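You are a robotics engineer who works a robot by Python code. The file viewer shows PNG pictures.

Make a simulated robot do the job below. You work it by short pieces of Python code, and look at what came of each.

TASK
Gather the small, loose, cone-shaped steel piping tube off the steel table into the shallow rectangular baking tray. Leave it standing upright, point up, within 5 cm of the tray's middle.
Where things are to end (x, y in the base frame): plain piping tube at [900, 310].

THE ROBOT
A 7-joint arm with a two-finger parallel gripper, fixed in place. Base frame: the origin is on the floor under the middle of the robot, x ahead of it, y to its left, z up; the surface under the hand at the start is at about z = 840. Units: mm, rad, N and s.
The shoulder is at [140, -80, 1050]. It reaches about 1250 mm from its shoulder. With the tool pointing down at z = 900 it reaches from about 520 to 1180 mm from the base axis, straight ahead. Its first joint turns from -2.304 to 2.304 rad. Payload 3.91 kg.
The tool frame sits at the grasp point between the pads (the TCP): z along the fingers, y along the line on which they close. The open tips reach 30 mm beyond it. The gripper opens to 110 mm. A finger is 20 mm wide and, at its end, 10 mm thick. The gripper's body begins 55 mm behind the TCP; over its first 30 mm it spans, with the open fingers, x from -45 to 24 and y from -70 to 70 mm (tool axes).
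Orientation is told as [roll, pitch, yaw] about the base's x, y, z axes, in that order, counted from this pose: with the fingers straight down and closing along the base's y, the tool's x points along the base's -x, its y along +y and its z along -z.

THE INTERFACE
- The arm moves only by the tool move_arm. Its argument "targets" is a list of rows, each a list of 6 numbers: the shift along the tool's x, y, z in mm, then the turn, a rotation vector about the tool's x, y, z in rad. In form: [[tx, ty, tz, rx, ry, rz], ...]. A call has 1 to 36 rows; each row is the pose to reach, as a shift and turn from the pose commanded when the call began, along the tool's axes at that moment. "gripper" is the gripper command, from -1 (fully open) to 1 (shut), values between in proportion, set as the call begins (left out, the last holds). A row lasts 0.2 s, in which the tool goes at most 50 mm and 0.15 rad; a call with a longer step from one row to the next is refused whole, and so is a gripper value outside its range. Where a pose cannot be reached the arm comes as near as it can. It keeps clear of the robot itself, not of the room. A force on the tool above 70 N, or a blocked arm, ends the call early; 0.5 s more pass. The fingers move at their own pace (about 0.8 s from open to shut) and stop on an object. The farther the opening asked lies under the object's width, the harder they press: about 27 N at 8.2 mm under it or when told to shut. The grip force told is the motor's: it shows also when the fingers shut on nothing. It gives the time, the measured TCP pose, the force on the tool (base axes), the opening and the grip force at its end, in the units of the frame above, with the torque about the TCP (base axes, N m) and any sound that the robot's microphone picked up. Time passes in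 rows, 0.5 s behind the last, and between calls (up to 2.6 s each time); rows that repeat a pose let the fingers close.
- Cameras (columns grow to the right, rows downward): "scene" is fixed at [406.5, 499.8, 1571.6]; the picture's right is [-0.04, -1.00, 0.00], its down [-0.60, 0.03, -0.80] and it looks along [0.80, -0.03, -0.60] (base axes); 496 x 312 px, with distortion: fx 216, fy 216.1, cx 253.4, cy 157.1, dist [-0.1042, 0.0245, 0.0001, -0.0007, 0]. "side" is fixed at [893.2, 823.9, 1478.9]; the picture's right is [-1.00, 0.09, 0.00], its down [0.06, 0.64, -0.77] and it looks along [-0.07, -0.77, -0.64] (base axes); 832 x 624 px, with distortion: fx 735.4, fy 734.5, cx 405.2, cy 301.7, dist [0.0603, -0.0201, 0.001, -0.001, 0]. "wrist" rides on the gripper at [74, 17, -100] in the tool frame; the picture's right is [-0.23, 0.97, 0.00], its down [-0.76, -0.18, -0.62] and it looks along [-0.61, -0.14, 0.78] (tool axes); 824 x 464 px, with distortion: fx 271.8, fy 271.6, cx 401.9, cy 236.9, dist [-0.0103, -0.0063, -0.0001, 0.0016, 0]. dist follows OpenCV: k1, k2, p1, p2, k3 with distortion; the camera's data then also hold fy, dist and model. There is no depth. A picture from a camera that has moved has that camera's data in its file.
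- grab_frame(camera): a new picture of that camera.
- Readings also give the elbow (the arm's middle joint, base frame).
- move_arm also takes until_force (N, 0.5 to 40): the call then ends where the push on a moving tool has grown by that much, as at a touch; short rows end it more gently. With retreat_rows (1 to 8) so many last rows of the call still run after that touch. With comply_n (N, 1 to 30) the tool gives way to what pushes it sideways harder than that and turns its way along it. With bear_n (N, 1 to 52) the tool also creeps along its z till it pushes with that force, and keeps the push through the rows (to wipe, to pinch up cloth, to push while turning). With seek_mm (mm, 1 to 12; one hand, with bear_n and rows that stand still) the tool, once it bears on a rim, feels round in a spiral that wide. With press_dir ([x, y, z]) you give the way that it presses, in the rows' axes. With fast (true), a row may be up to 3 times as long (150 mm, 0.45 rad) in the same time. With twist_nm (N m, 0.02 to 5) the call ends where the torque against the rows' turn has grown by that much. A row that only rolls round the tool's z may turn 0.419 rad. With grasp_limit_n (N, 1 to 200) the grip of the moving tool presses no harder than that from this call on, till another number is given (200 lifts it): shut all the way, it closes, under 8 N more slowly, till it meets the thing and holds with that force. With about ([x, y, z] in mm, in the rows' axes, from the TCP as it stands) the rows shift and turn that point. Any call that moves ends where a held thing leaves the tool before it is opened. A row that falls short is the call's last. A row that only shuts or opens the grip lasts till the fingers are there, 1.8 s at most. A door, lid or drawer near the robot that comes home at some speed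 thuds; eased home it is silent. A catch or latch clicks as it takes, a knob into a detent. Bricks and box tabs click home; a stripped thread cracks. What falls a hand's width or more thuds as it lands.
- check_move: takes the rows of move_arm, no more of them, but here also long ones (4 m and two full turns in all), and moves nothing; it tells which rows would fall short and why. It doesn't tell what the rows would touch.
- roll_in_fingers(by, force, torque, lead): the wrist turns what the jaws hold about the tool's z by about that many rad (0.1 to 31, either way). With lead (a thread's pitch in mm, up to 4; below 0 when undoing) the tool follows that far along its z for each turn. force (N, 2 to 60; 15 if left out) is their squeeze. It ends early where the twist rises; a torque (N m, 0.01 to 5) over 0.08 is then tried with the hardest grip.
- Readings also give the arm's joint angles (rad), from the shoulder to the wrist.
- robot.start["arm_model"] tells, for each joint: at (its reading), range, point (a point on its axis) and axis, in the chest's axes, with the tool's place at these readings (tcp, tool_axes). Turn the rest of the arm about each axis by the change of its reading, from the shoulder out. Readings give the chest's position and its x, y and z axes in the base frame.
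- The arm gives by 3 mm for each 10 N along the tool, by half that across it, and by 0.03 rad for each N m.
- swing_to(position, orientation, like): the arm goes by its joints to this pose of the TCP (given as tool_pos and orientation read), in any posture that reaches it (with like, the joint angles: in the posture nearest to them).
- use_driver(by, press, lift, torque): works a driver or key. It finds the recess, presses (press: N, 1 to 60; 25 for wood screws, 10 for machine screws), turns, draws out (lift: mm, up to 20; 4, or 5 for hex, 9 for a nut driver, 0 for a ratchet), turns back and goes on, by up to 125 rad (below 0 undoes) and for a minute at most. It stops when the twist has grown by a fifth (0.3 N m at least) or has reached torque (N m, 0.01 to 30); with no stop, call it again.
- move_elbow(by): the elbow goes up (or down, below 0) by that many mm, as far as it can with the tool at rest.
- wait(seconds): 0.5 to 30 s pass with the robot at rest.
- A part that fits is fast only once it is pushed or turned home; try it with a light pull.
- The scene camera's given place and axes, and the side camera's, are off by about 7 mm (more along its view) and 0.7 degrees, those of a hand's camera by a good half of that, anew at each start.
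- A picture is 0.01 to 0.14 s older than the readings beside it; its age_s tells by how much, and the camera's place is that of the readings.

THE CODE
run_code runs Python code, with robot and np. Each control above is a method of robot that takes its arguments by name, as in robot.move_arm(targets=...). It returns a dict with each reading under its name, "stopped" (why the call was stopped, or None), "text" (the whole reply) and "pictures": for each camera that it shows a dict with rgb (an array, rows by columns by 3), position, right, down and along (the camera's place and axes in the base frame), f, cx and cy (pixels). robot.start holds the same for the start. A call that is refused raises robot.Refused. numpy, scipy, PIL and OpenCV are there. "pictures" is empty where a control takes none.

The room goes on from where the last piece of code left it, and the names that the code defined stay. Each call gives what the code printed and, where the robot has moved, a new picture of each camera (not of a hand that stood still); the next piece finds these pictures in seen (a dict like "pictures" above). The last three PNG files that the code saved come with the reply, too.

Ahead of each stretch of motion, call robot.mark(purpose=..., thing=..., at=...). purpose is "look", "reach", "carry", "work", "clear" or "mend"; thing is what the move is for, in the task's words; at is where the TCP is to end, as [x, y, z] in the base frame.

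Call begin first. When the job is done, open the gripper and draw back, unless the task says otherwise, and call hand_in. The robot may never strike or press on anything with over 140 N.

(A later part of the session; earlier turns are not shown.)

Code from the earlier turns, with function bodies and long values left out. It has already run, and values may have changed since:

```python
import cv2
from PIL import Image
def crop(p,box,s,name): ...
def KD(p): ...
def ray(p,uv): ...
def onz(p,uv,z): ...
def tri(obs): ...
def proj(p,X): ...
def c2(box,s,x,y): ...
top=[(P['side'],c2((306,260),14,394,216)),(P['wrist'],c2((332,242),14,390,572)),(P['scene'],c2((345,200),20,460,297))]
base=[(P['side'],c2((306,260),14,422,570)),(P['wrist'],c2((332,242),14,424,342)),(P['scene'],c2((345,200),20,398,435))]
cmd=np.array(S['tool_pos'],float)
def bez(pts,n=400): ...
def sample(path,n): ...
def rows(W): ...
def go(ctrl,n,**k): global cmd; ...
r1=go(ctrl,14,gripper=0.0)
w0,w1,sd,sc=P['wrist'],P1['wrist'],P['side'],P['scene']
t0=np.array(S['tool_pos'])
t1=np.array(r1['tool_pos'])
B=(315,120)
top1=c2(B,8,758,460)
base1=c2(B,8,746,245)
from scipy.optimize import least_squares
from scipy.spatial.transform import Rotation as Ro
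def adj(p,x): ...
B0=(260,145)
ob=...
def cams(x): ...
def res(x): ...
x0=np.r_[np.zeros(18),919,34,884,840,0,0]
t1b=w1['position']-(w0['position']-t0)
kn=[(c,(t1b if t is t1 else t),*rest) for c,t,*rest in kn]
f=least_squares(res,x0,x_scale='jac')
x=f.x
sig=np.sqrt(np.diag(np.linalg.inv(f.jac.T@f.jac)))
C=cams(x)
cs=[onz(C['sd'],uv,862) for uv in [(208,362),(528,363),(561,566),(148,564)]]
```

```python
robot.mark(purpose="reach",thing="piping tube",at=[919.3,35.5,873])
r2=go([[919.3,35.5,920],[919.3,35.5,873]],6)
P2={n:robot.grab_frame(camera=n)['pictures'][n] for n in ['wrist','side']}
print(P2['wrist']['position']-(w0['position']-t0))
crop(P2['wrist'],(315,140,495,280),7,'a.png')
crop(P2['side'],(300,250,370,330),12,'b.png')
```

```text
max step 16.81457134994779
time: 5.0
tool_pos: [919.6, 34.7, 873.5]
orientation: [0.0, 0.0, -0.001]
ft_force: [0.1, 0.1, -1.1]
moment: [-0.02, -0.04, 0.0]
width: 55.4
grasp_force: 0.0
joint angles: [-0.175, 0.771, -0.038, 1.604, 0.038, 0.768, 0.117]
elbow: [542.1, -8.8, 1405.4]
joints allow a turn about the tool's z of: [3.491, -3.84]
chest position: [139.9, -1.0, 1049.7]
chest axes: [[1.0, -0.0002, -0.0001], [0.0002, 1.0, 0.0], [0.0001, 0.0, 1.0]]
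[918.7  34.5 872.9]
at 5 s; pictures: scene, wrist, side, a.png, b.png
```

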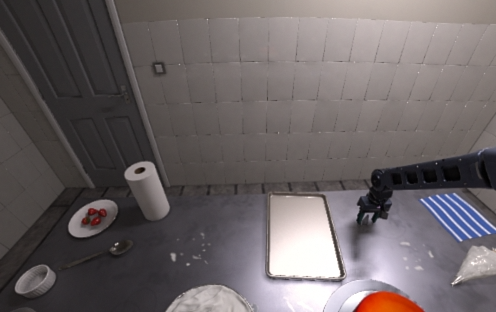

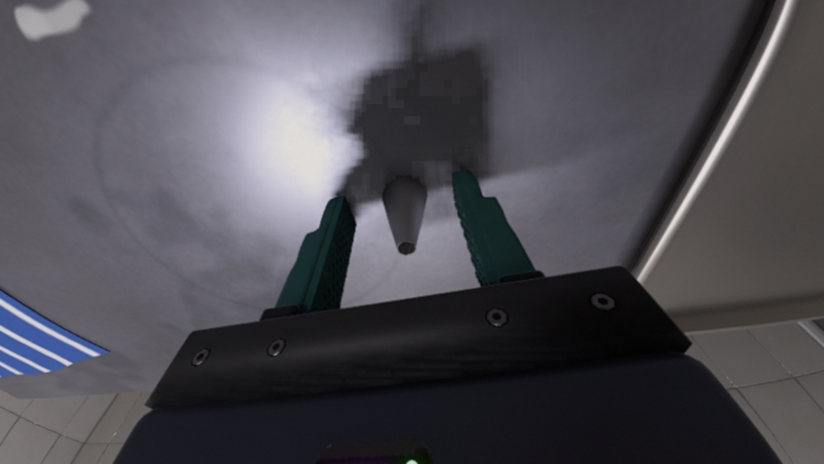

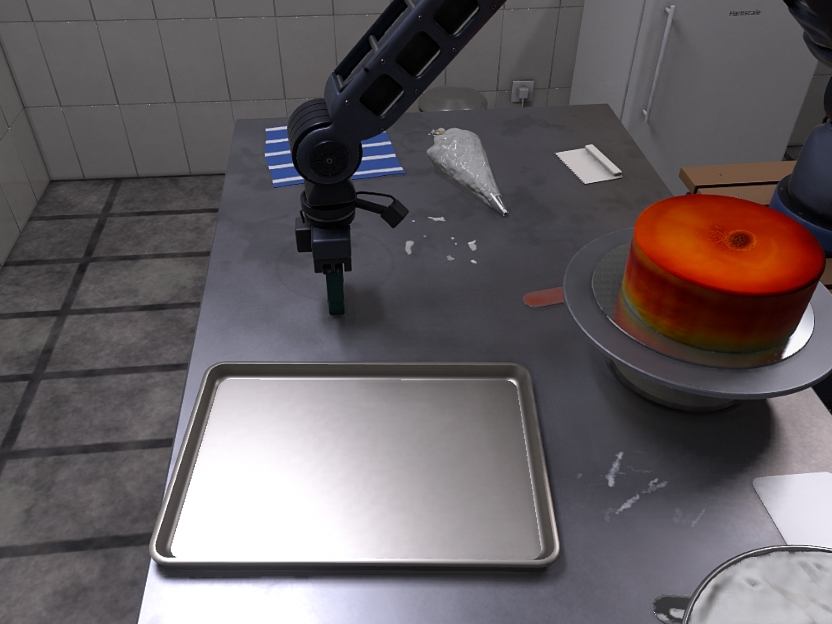

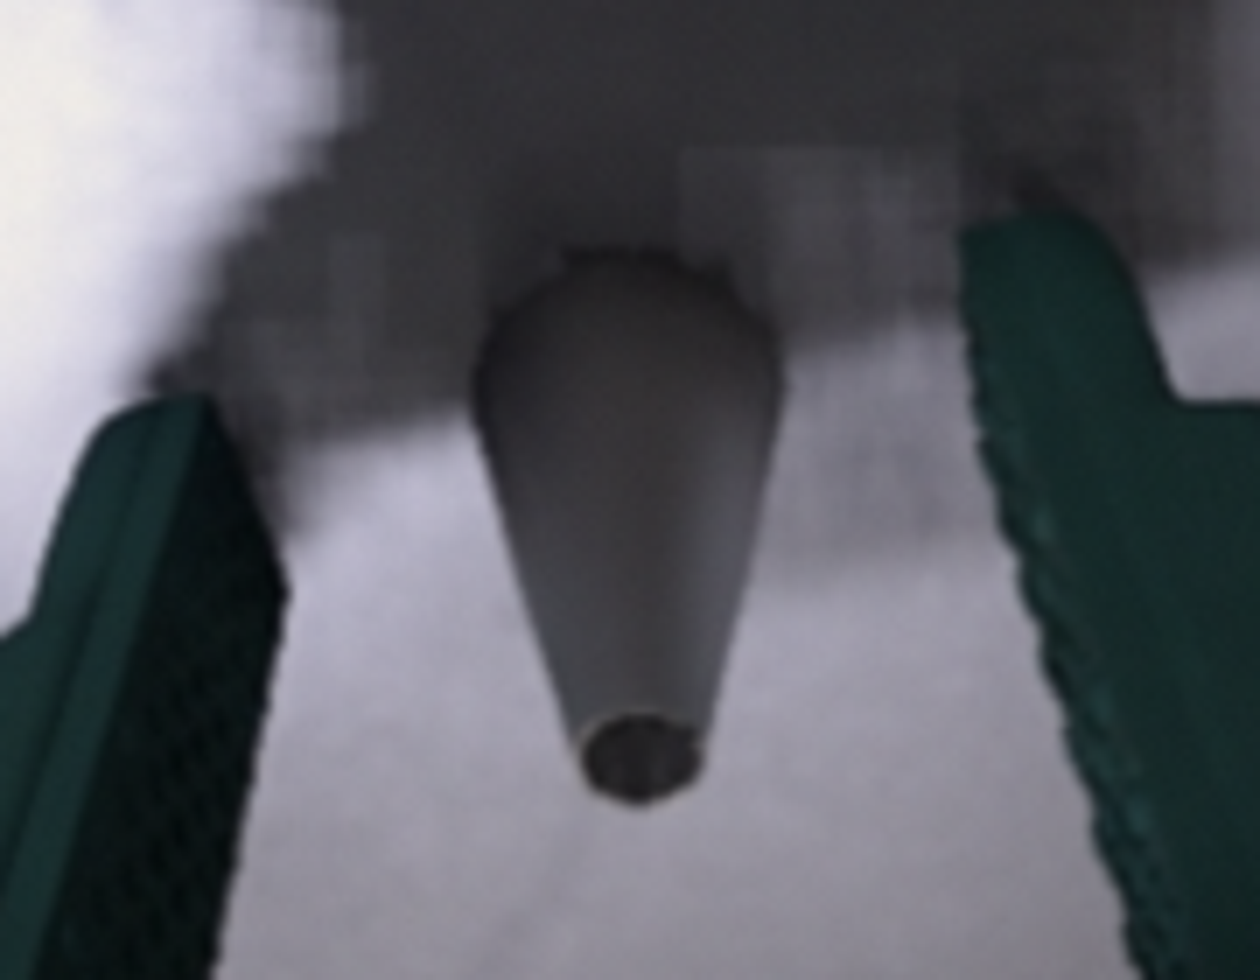

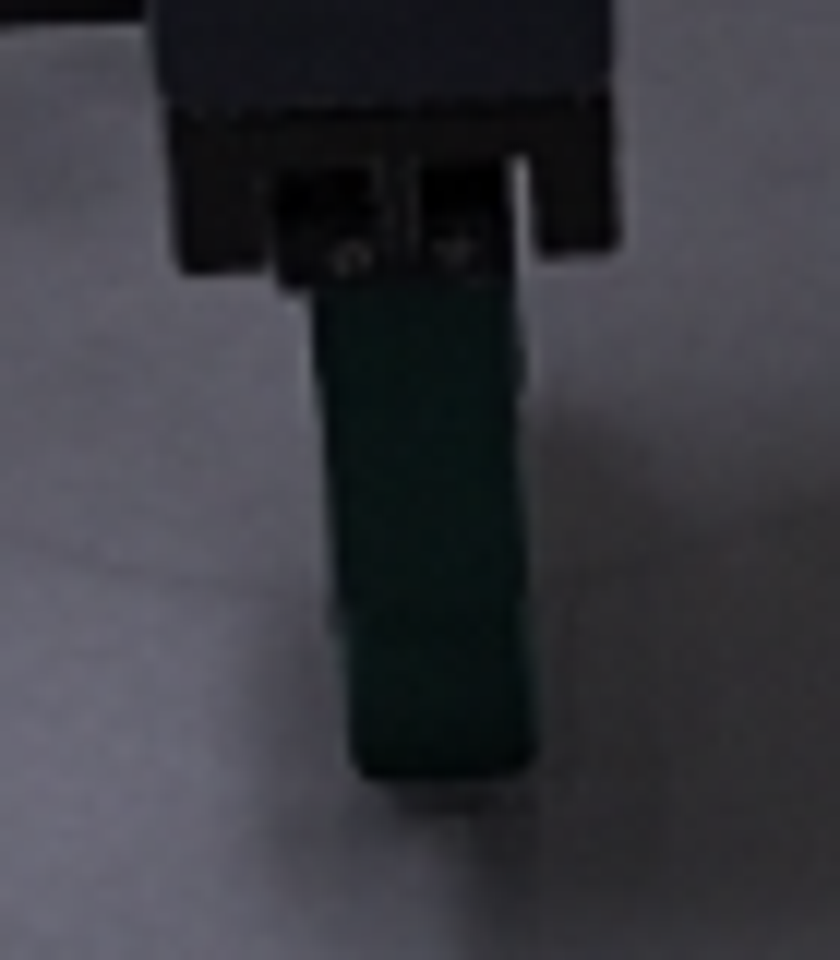

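```python
robot.mark(purpose="reach",thing="piping tube",at=[919.3,35.5,873])
r3=robot.move_arm(targets=[[0,0,0,0,0,0]],gripper=1.0,grasp_limit_n=7)
print(r3['text'])
P3={n:robot.grab_frame(camera=n)['pictures'][n] for n in ['wrist']}
crop(P3['wrist'],(315,140,495,280),7,'a.png')
```

```text
time: 7.8
tool_pos: [918.7, 34.5, 872.7]
orientation: [0.0, 0.0, -0.001]
ft_force: [-0.5, 0.0, 1.0]
mean force: [0.14, 0.01, -0.19]
moment: [0.01, 0.02, 0.01]
width: 23.1
grasp_force: 6.8
joint angles: [-0.173, 0.773, -0.038, 1.602, 0.038, 0.768, 0.117]
elbow: [542.2, -10.6, 1406.8]
joints allow a turn about the tool's z of: [3.491, -3.84]
chest position: [139.9, -1.0, 1049.7]
chest axes: [[1.0, -0.0002, -0.0001], [0.0002, 1.0, 0.0], [0.0001, 0.0, 1.0]]
at 8 s; pictures: scene, wrist, side, a.png
```

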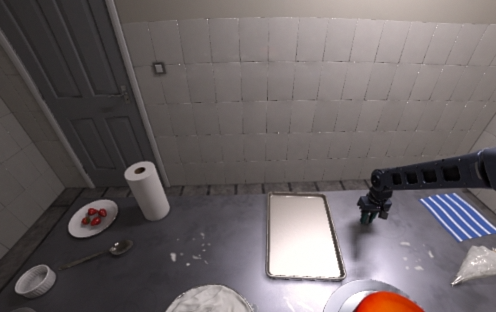

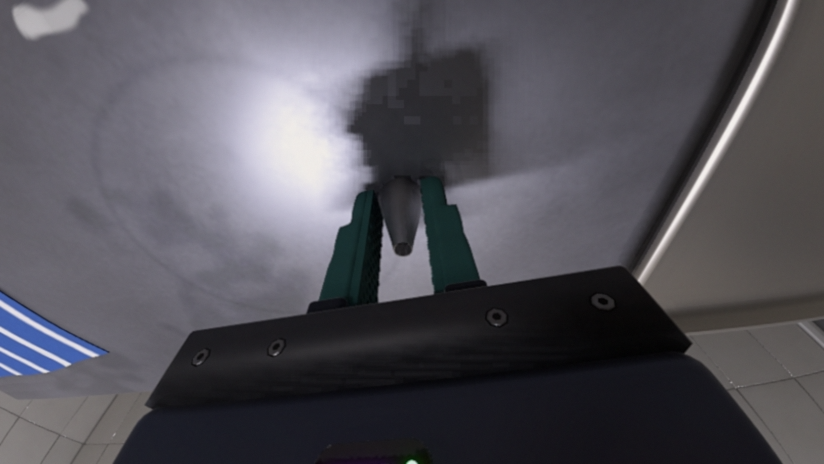

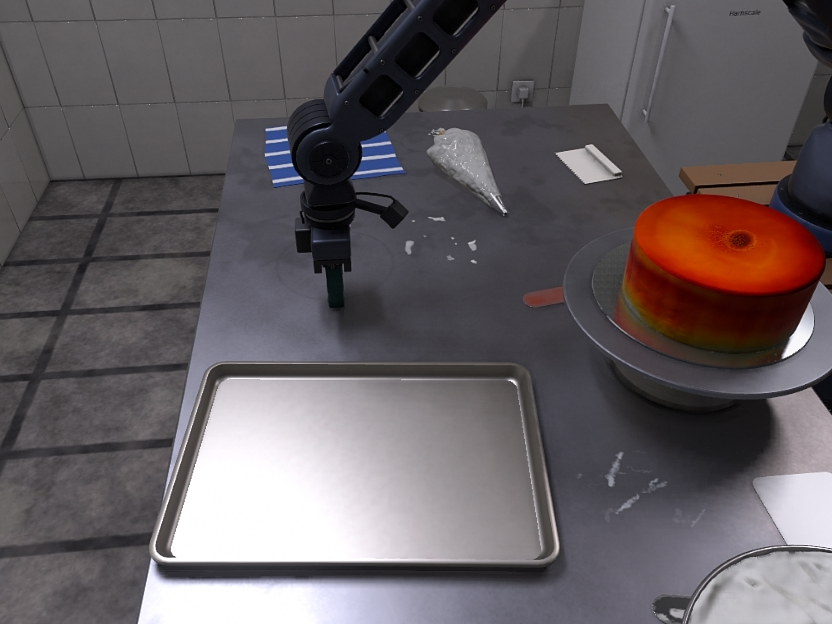

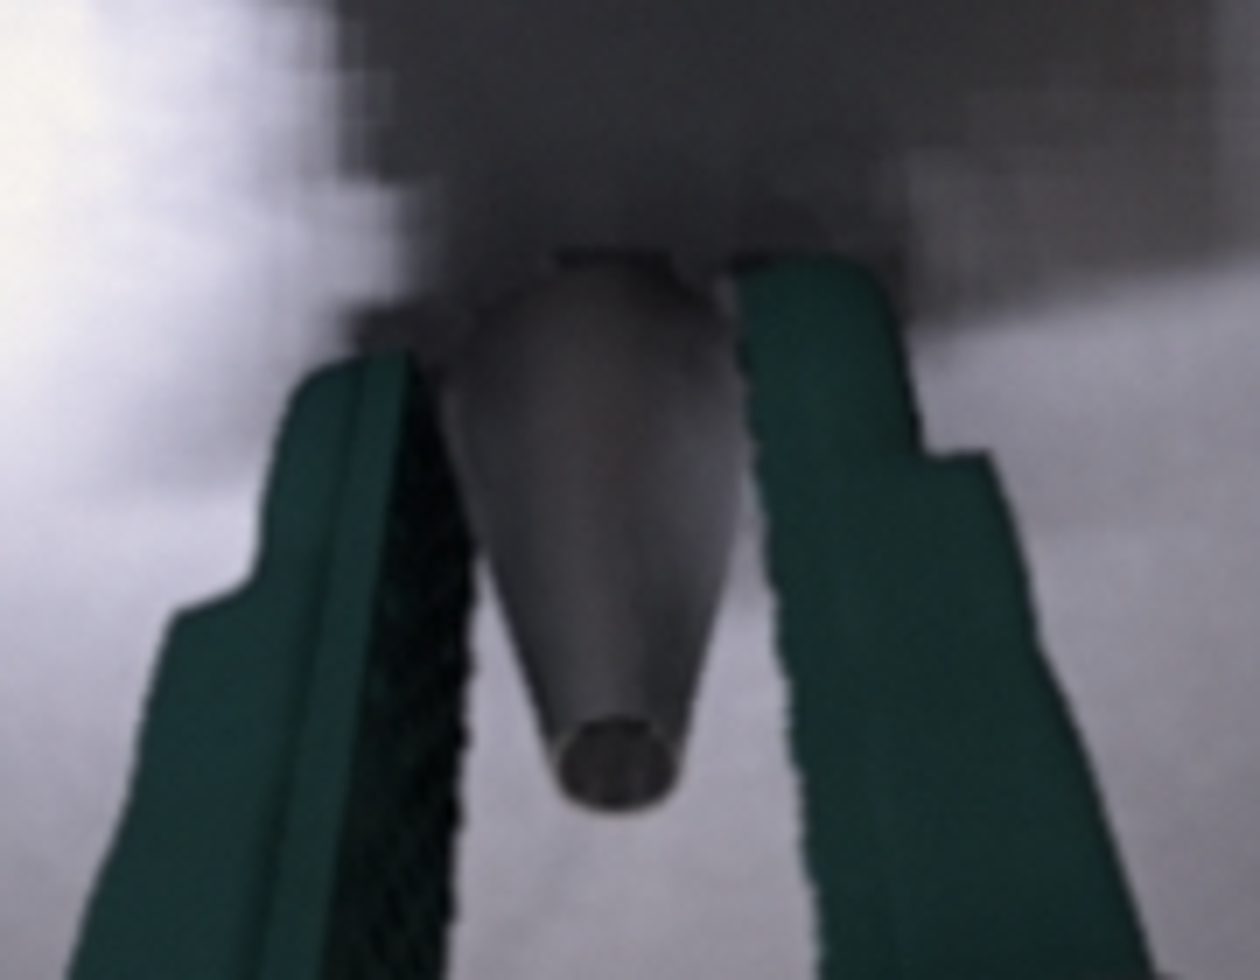

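```python
robot.mark(purpose="carry",thing="piping tube",at=[899,312,875])
ctrl=[[919.3,35.5,985],[899,312,990],[899,312,885]]
print(sample(bez([cmd]+ctrl),16))
r4=go(ctrl,16)
P4={n:robot.grab_frame(camera=n)['pictures'][n] for n in ['wrist','side']}
print(P4['wrist']['position']-(w0['position']-t0))
crop(P4['wrist'],(315,140,495,280),7,'a.png')
crop(P4['side'],(310,390,410,490),9,'b.png')
```

```text
[[919.3  35.6 876.4]
 [919.2  36.9 886.4]
 [918.8  42.4 901.8]
 [917.8  55.4 919.5]
 [916.3  76.7 935.7]
 [914.2 104.5 948.3]
 [911.9 136.6 956.6]
 [909.4 170.9 960.3]
 [906.8 205.4 959.4]
 [904.4 238.1 954. ]
 [902.3 266.9 944. ]
 [900.6 289.7 929.9]
 [899.6 304.1 913.4]
 [899.1 310.4 898.4]
 [899.  311.9 888.4]
 [899.  312.  885. ]]
max step 34.57802290716028
time: 10.1
tool_pos: [911.6, 149.4, 959.3]
orientation: [-0.002, 0.0, 0.0]
ft_force: [0.1, -0.9, 0.8]
moment: [0.01, 0.02, 0.03]
width: 15.1
grasp_force: 0.1
joint angles: [-0.312, 0.702, -0.037, 1.529, 0.028, 0.913, 0.265]
elbow: [505.0, 34.8, 1434.6]
joints allow a turn about the tool's z of: [3.316, -4.014]
chest position: [139.9, -1.1, 1049.7]
chest axes: [[1.0, -0.0002, -0.0001], [0.0002, 1.0, 0.0001], [0.0001, -0.0001, 1.0]]
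stopped in row 10: the held thing left the tool; the commanded pose is now the measured one
[913.  146.9 957.7]
at 10 s; pictures: scene, wrist, side, a.png, b.png
```

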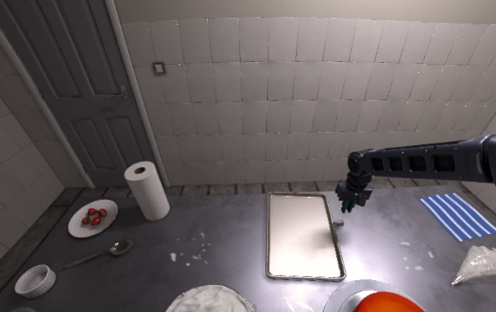

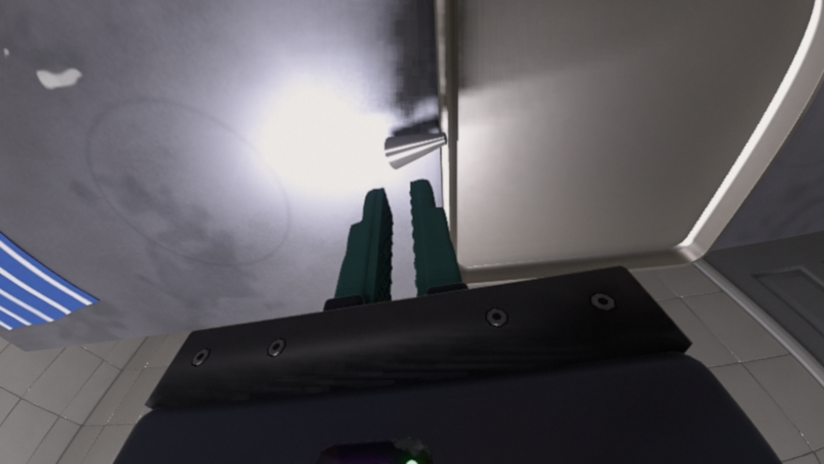

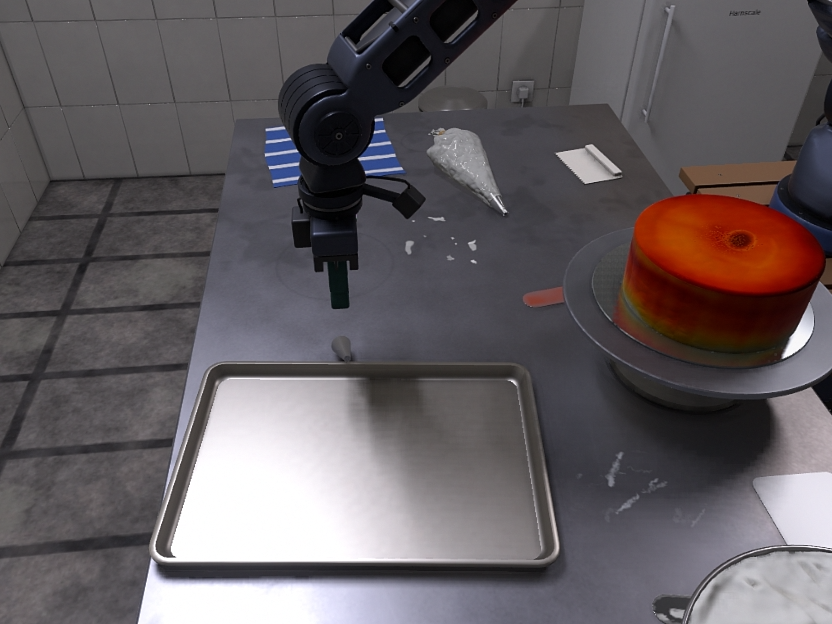

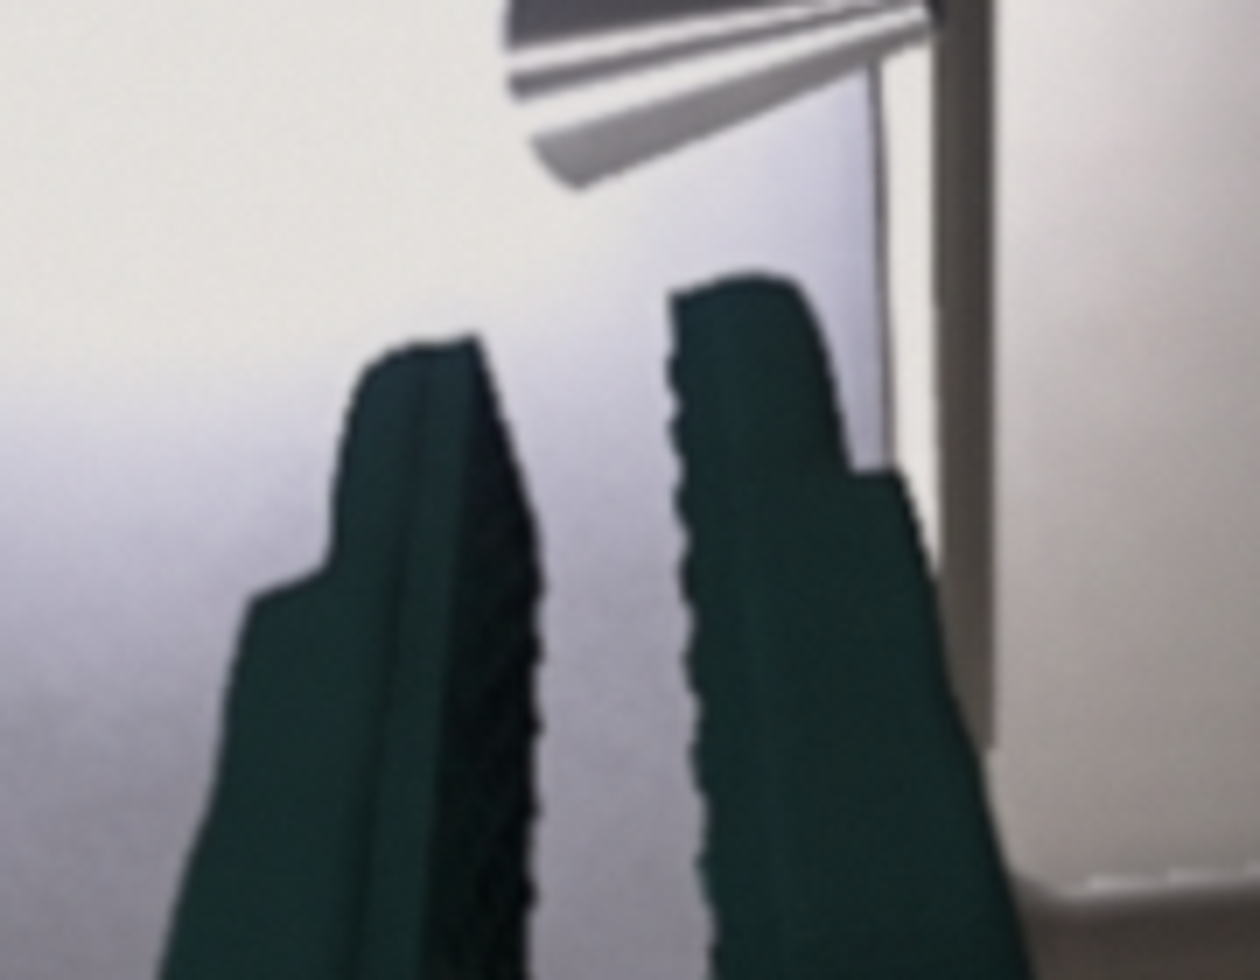

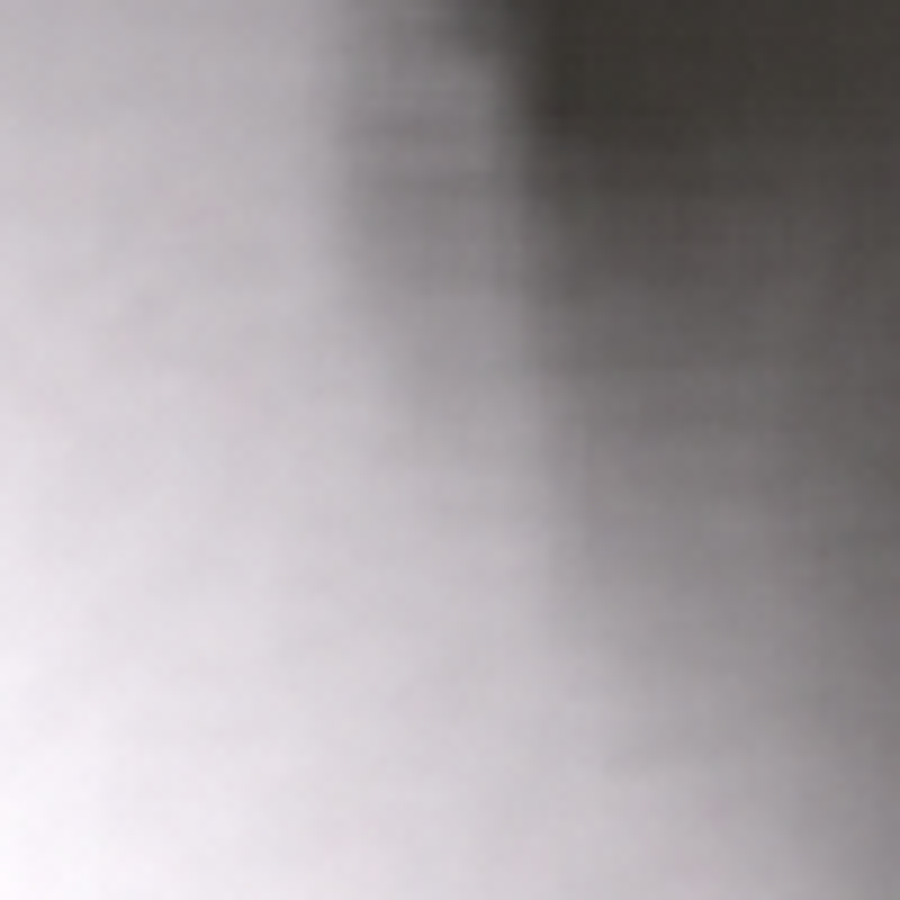

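```python
P5={n:robot.grab_frame(camera=n)['pictures'][n] for n in ['wrist','side','scene']}
print(P5['wrist']['position']-(w0['position']-t0))
crop(P5['wrist'],(370,110,470,190),12,'a.png')
crop(P5['side'],(315,325,375,385),16,'b.png')
crop(P5['scene'],(320,205,360,240),24,'c.png')
```

```text
[913.  146.8 957.4]
at 11 s; pictures: a.png, b.png, c.png
```

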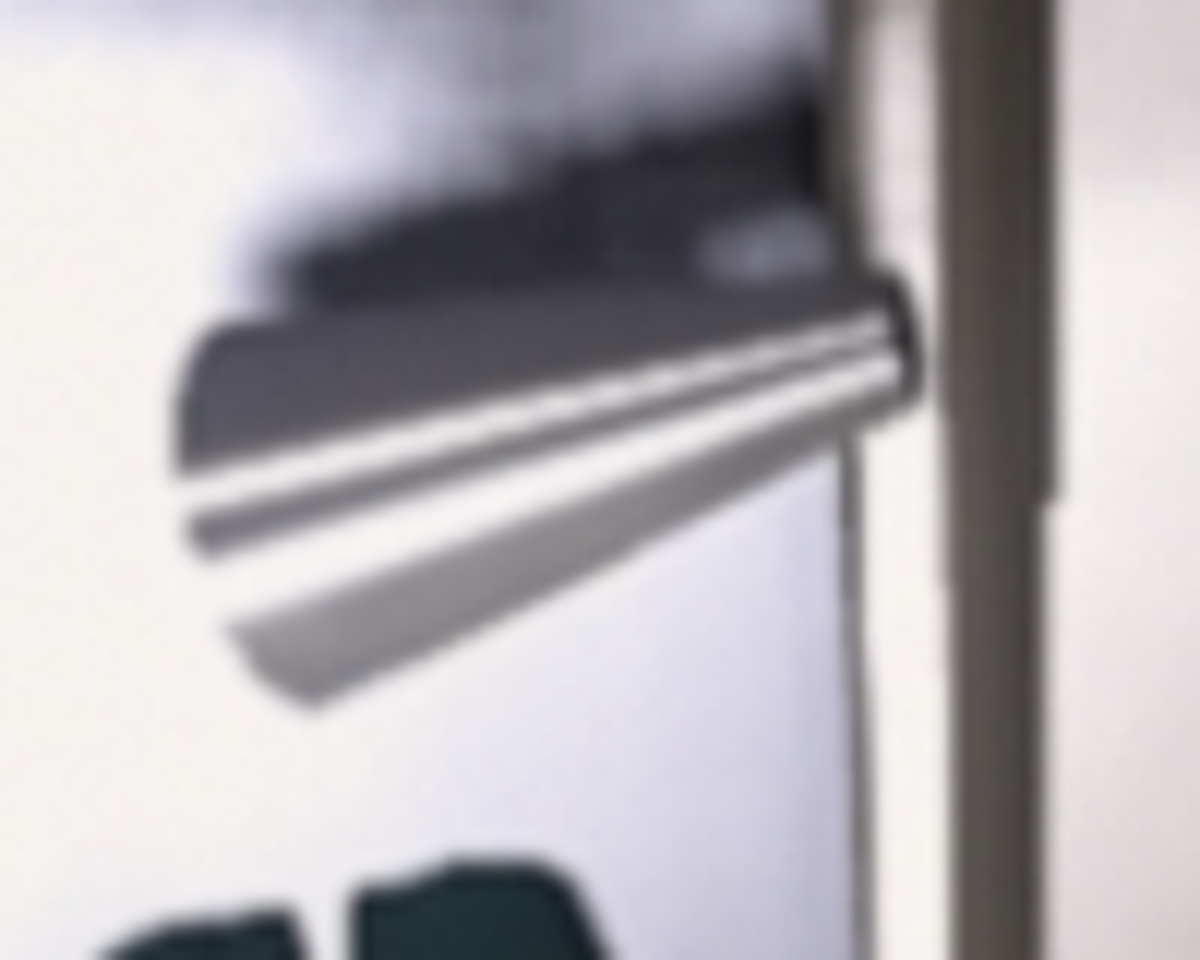

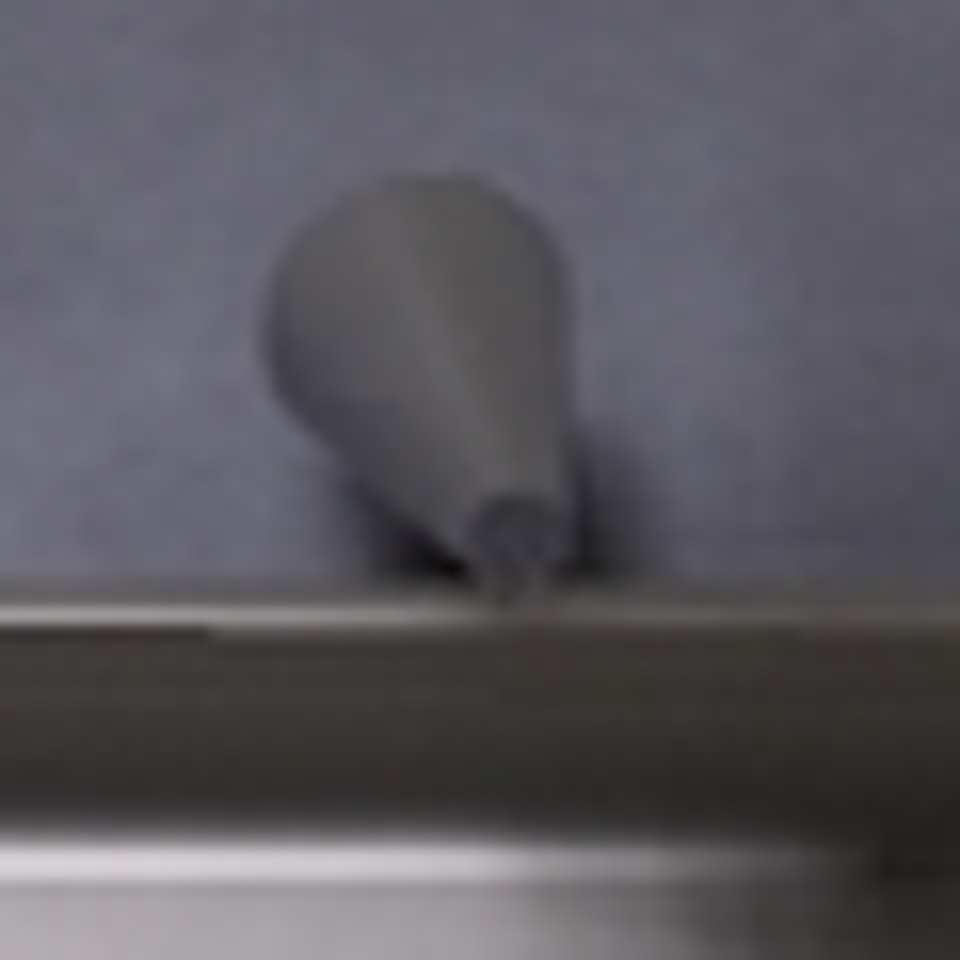

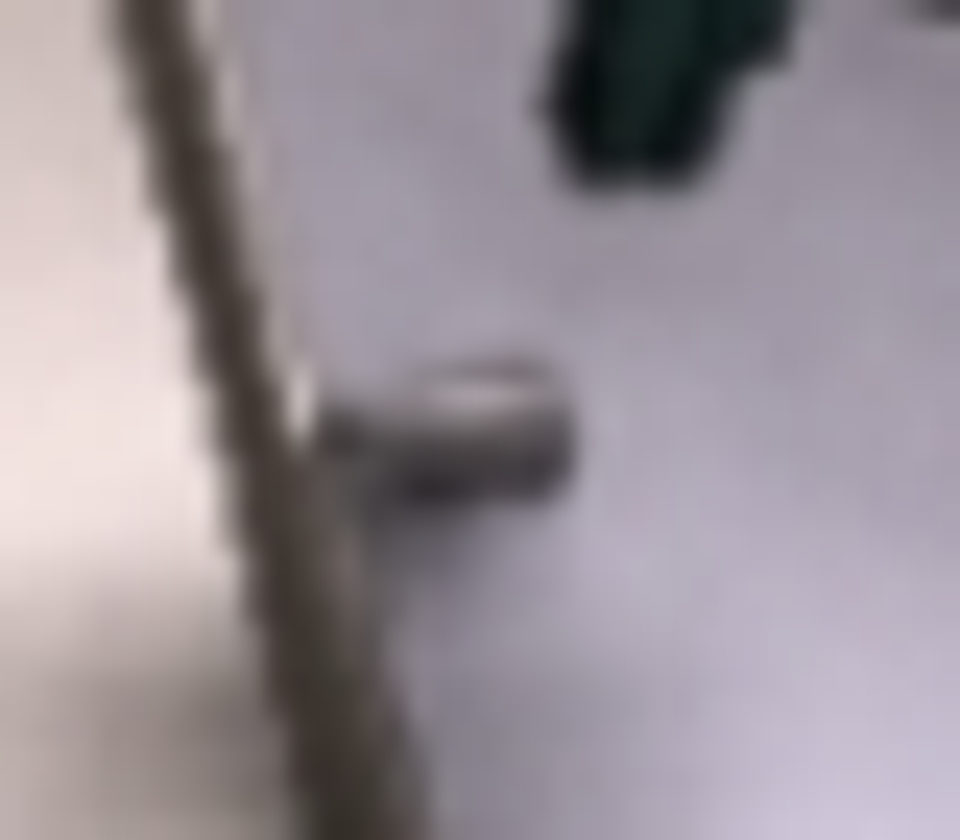

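```python
xc=x.copy()
def Rc(p): return np.array([p['right'],p['down'],p['along']]).T
dpos=Rc(w0).T@xc[:3]; drot=Rc(w0).T@xc[3:6]
def adjw(p): return adj(p,np.r_[Rc(p)@dpos,Rc(p)@drot])
def adjs(p): return adj(p,xc[6:12])
def adjc(p): return adj(p,xc[12:18])
def axis(az,el): return np.array([np.cos(el)*np.cos(az),np.cos(el)*np.sin(az),np.sin(el)])
def conepts(b,a,R=12.3,r=4.2,H=44,n=72):
    u=np.cross(a,[1,0.01,0.02]);u/=np.linalg.norm(u);v=np.cross(a,u)
    t=np.linspace(0,2*np.pi,n,endpoint=False)[:,None];c=np.cos(t)*u+np.sin(t)*v
    return b+R*c,b+H*a+r*c
def sdist(p,b,a,uvs,**k):
    q=proj(p,np.vstack(conepts(b,a,**k))).astype(np.float32)
    from scipy.spatial import ConvexHull
    h=ConvexHull(q.astype(float)) if False else ConvexHull(proj(p,np.vstack(conepts(b,a,**k))))
    return (np.array(uvs)@h.equations[:,:2].T+h.equations[:,2]).max(1)
def overlay(p,box,s,name,sets,gain=1):
    im=np.array(Image.fromarray(p['rgb']).crop(box).resize(((box[2]-box[0])*s,(box[3]-box[1])*s),Image.BICUBIC))
    im=np.clip(im*float(gain),0,255).astype(np.uint8)
    for X in sets:
        q=((proj(p,X)+.5-box[:2])*s).round().astype(np.int32)
        cv2.polylines(im,[q],True,(255,0,0),1)
    Image.fromarray(im).save(name)
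# dims from the upright pictures
W1=adjw(w1);W2=adjw(P2['wrist'])
s1=[c2(B,8,*q) for q in [(746,116),(614,250),(877,240),(655,155),(840,158),(660,375),(845,370),(700,450),(812,450)]]
s2=[c2((315,140),7,*q) for q in [(472,380),(786,385),(520,575),(750,570),(575,755),(708,745),(640,810)]]
s3=[c2((306,260),14,*q) for q in [(297,575),(547,565),(420,645),(325,400),(495,400),(394,190)]]
def r_(z):
    b=np.array([z[0],z[1],z[2]]);k=dict(R=z[3],r=z[4],H=z[5]);a=np.array([0,0,1.])
    return np.r_[sdist(W1,b,a,s1,**k),sdist(W2,b,a,s2,**k),sdist(adjs(sd),b,a,s3,**k),(z[2]-839.6)/2]
g=least_squares(r_,[919,35,840,12.3,4.2,44]);print(g.x,g.fun)
dims=dict(R=g.x[3],r=g.x[4],H=g.x[5])
W5=adjw(P5['wrist']);S5=adjs(P5['side'])
sw=[c2((370,110),12,*q) for q in [(225,322),(176,410),(178,470),(230,630),(312,714),(560,583),(830,452),(915,408),(926,360),(885,266),(560,293)]]
ss=[c2((315,325),16,*q) for q in [(264,330),(420,170),(572,300),(305,225),(530,208),(300,420),(400,510),(577,420),(515,597)]]
def r2_(z):
    a=axis(z[3],z[4]);return np.r_[sdist(W5,z[:3],a,sw,**dims),sdist(S5,z[:3],a,ss,**dims)]
g2=least_squares(r2_,[912,140,852,1.6,.35]);print(g2.x[:3],np.degrees(g2.x[3:]),g2.fun)
tb=g2.x[:3];ta=axis(*g2.x[3:]);print('lowest',tb[2]-dims['R']*np.cos(g2.x[4]),'tip',tb+ta*dims['H'])
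overlay(W5,(370,110,470,190),12,'a.png',conepts(tb,ta,**dims))
overlay(S5,(315,325,375,385),14,'b.png',conepts(tb,ta,**dims))
```

```text
[919.5  36.3 840.6  12.5   3.6  42.6] [ 0.3  1.2 -1.8  0.9 -1.4  1.5 -1.   1.5 -1.3 -0.6  1.  -1.3  1.1 -1.3
  1.6 -0.3 -0.4  0.  -0.3 -0.2  0.2  0.8  0.5]
[913.9 140.2 852.7] [99.9 16.5] [-0.3 -0.2 -0.2 -0.4 -0.1 -0.5  0.3  0.4 -0.6  0.3  0.1 -0.1  0.2 -0.3
  0.1 -0.1 -0.  -0.1  0.4 -0. ]
lowest 840.7204104650538 tip [906.9 180.4 864.8]
at 11 s; pictures: a.png, b.png
```

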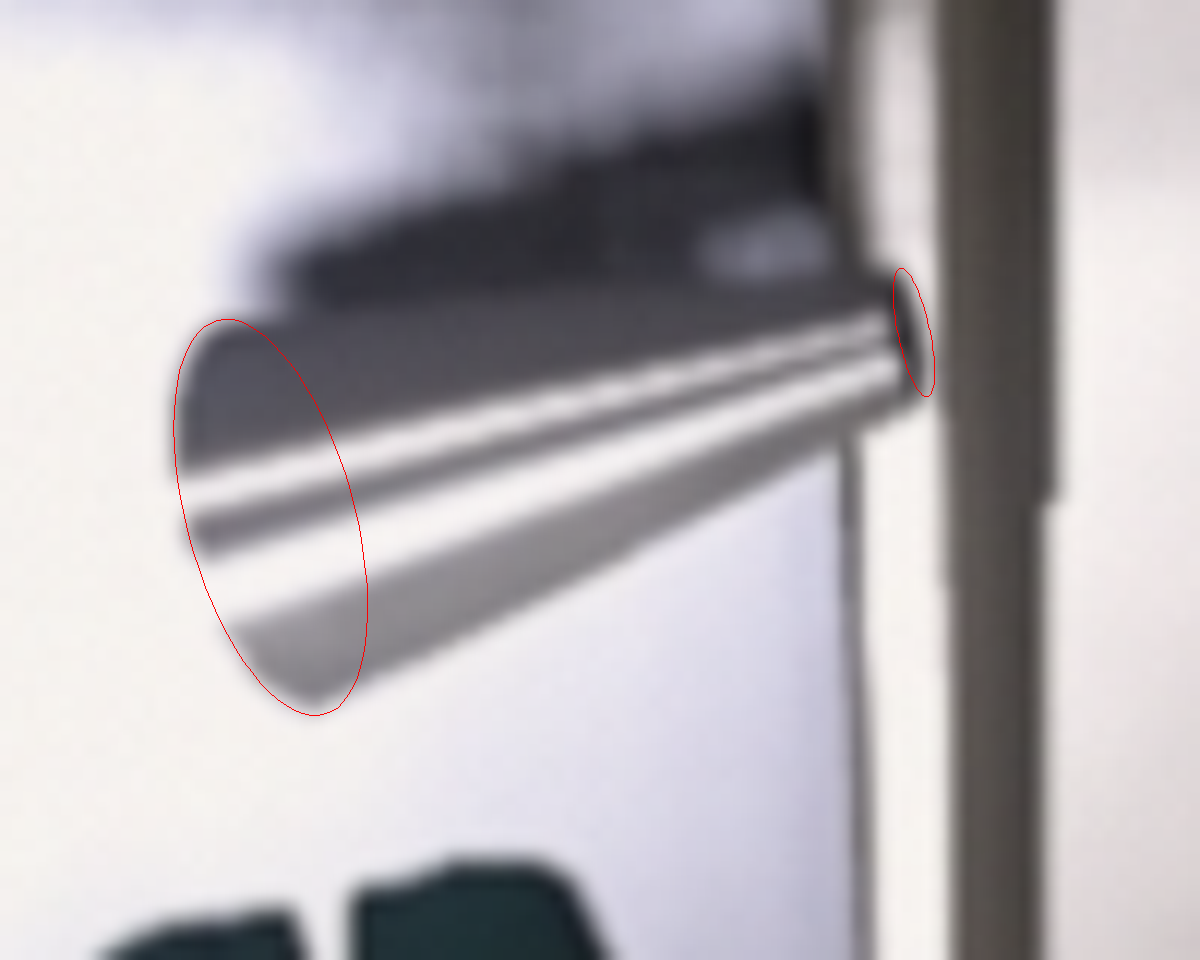

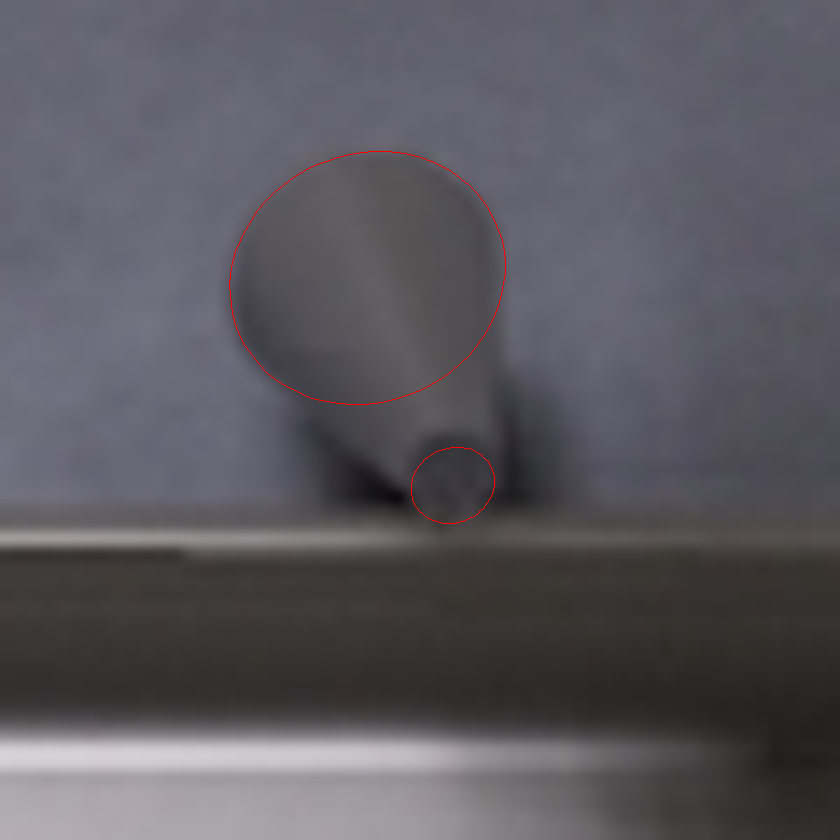

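```python
R0=Ro.from_euler('z',-0.001).as_matrix()@np.diag([-1,1,-1.])
Rtc=R0.T@Rc(w0); ptc=R0.T@(w0['position']-t0)
def toolpose(p):
    R=Ro.from_matrix(Rc(p)@Rtc.T).as_matrix(); return p['position']-R@ptc,R
cp,cR=toolpose(P5['wrist']);print(cp,np.round(cR,3).tolist())
def prow(p,R): return [*map(float,cR.T@(p-cp)),*map(float,Ro.from_matrix(cR.T@R).as_rotvec())]
def ease(n): return (1-np.cos(np.pi*np.arange(1,n+1)/n))/2
def slerp(Ra,Rb,u): return Ra@Ro.from_rotvec(Ro.from_matrix(Ra.T@Rb).as_rotvec()*u).as_matrix()
def steps(PS):
    a=[(cp,cR)]+PS
    return max(np.linalg.norm(a[i+1][0]-a[i][0]) for i in range(len(PS))),max(Ro.from_matrix(a[i][1].T@a[i+1][1]).magnitude() for i in range(len(PS)))
def run(PS,**k):
    global cp,cR
    r=robot.move_arm(targets=[prow(*q) for q in PS],**k);print(r['text'])
    cp,cR=PS[-1][0].copy(),PS[-1][1].copy();return r
def Rtilt(az,t):
    h=np.array([np.cos(az),np.sin(az),0]);up=np.array([0,0,1.])
    z=-np.sin(t)*h-np.cos(t)*up;xx=np.cos(t)*h-np.sin(t)*up
    return np.array([xx,np.cross(z,xx),z]).T
az=np.radians(100);tt=np.radians(26)
Rp=Rtilt(az,tt);cpt=np.array([-5.5,0,26.])
tb=np.array([913.9,140.2,852.3])
pg=tb-Rp@cpt
print('grasp',pg,'corners',[pg+Rp@np.array([s,0,30]) for s in(-10,10)])
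ppre=pg-35*Rp[:,2]
n=17;u=ease(n)
path=sample(bez([cp,ppre-25*Rp[:,2],ppre]),n)
PS=[(path[i],slerp(cR,Rp,u[i])) for i in range(n)]
print(steps(PS));print([round(min((p+R@np.array([a,b,30]))[2] for a in(-10,10) for b in(-33,33))) for p,R in PS])
Rpl=Rtilt(az,tt-np.radians(73));ppl=np.array([899,312,848])-Rpl@cpt
print(Rpl@Rp.T@ta, ppl)
print(robot.check_move(targets=[prow(*q) for q in PS]+[prow(pg,Rp),prow(pg+[0,0,40],Rp),prow((pg+ppl)/2+[0,0,50],slerp(Rp,Rpl,.5)),prow(ppl+[0,0,20],Rpl),prow(ppl,Rpl)])['text'])
```

```text
[912.8 146.9 957.2] [[-1.0, -0.002, -0.003], [-0.002, 1.0, -0.001], [0.003, -0.001, -1.0]]
grasp [911.1 156.3 873.3] corners [array([914.9, 134.5, 850.7]), array([911.8, 152.2, 841.9])]
(np.float64(5.774255760215938), 0.13456851462484107)
[927, 925, 923, 920, 916, 912, 908, 903, 898, 893, 888, 883, 880, 877, 875, 874, 873]
[-0.  0.  1.] [901.7 297.  869.8]
every row is in reach
at 11 s; pictures: scene, wrist, side
```

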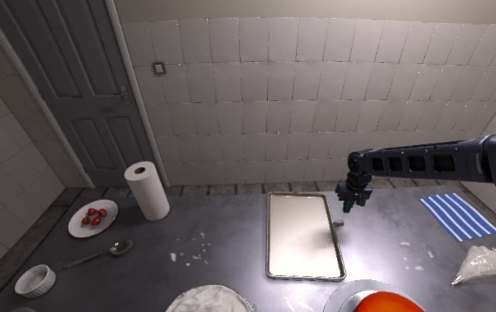

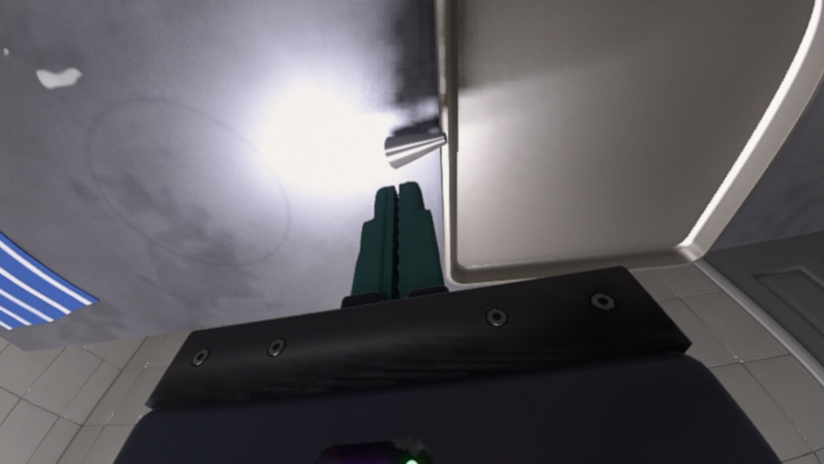

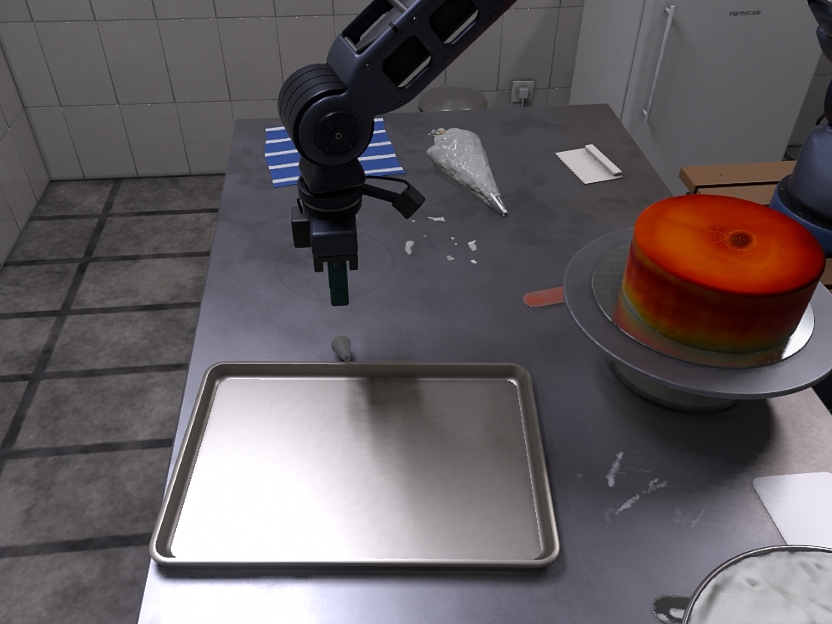

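```python
robot.mark(purpose="mend",thing="piping tube",at=[float(v) for v in ppre])
r6=run(PS,gripper=0.164,grasp_limit_n=200)
```

```text
time: 14.4
tool_pos: [907.9, 171.4, 904.6]
orientation: [0.001, -0.453, -1.4]
ft_force: [0.4, 0.0, -0.3]
moment: [0.01, 0.01, -0.01]
width: 45.7
grasp_force: 0.0
joint angles: [-0.822, 0.911, -0.634, 1.489, 0.056, 0.946, 1.738]
elbow: [467.6, 230.3, 1353.1]
joints allow a turn about the tool's z of: [1.92, -5.411]
chest position: [139.9, -1.0, 1049.7]
chest axes: [[1.0, -0.0002, -0.0001], [0.0002, 1.0, 0.0], [0.0001, 0.0, 1.0]]
at 14 s; pictures: scene, wrist, side
```

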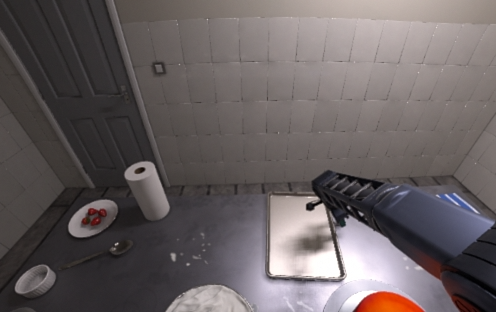

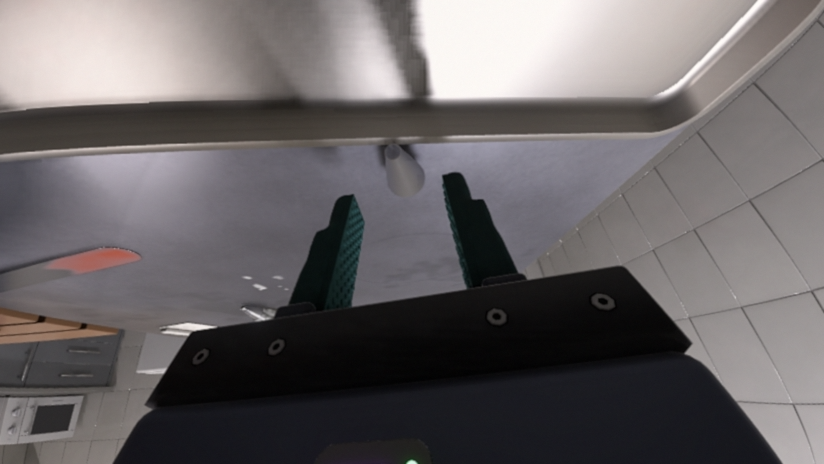

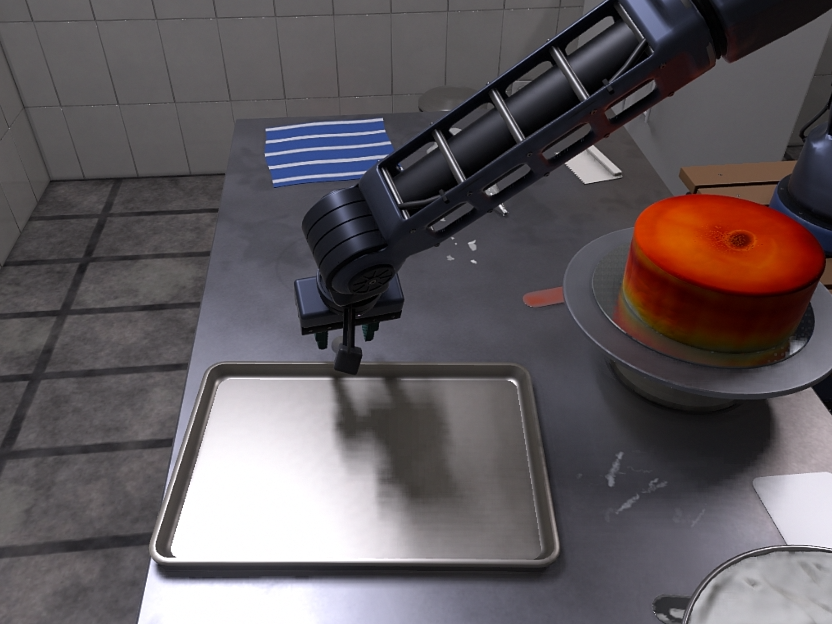

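```python
P6={n:robot.grab_frame(camera=n)['pictures'][n] for n in ['wrist','side']}
p6,R6=toolpose(P6['wrist']);print(p6,cp,np.degrees(Ro.from_matrix(cR.T@R6).as_rotvec()))
W6=adjw(P6['wrist'])
overlay(W6,(335,110,475,230),9,'a.png',conepts(tb,ta,**dims),1.5)
```

```text
[905.6 170.5 905.7] [908.4 171.4 904.7] [-0.1  0.1  0.2]
at 14 s; pictures: a.png
```

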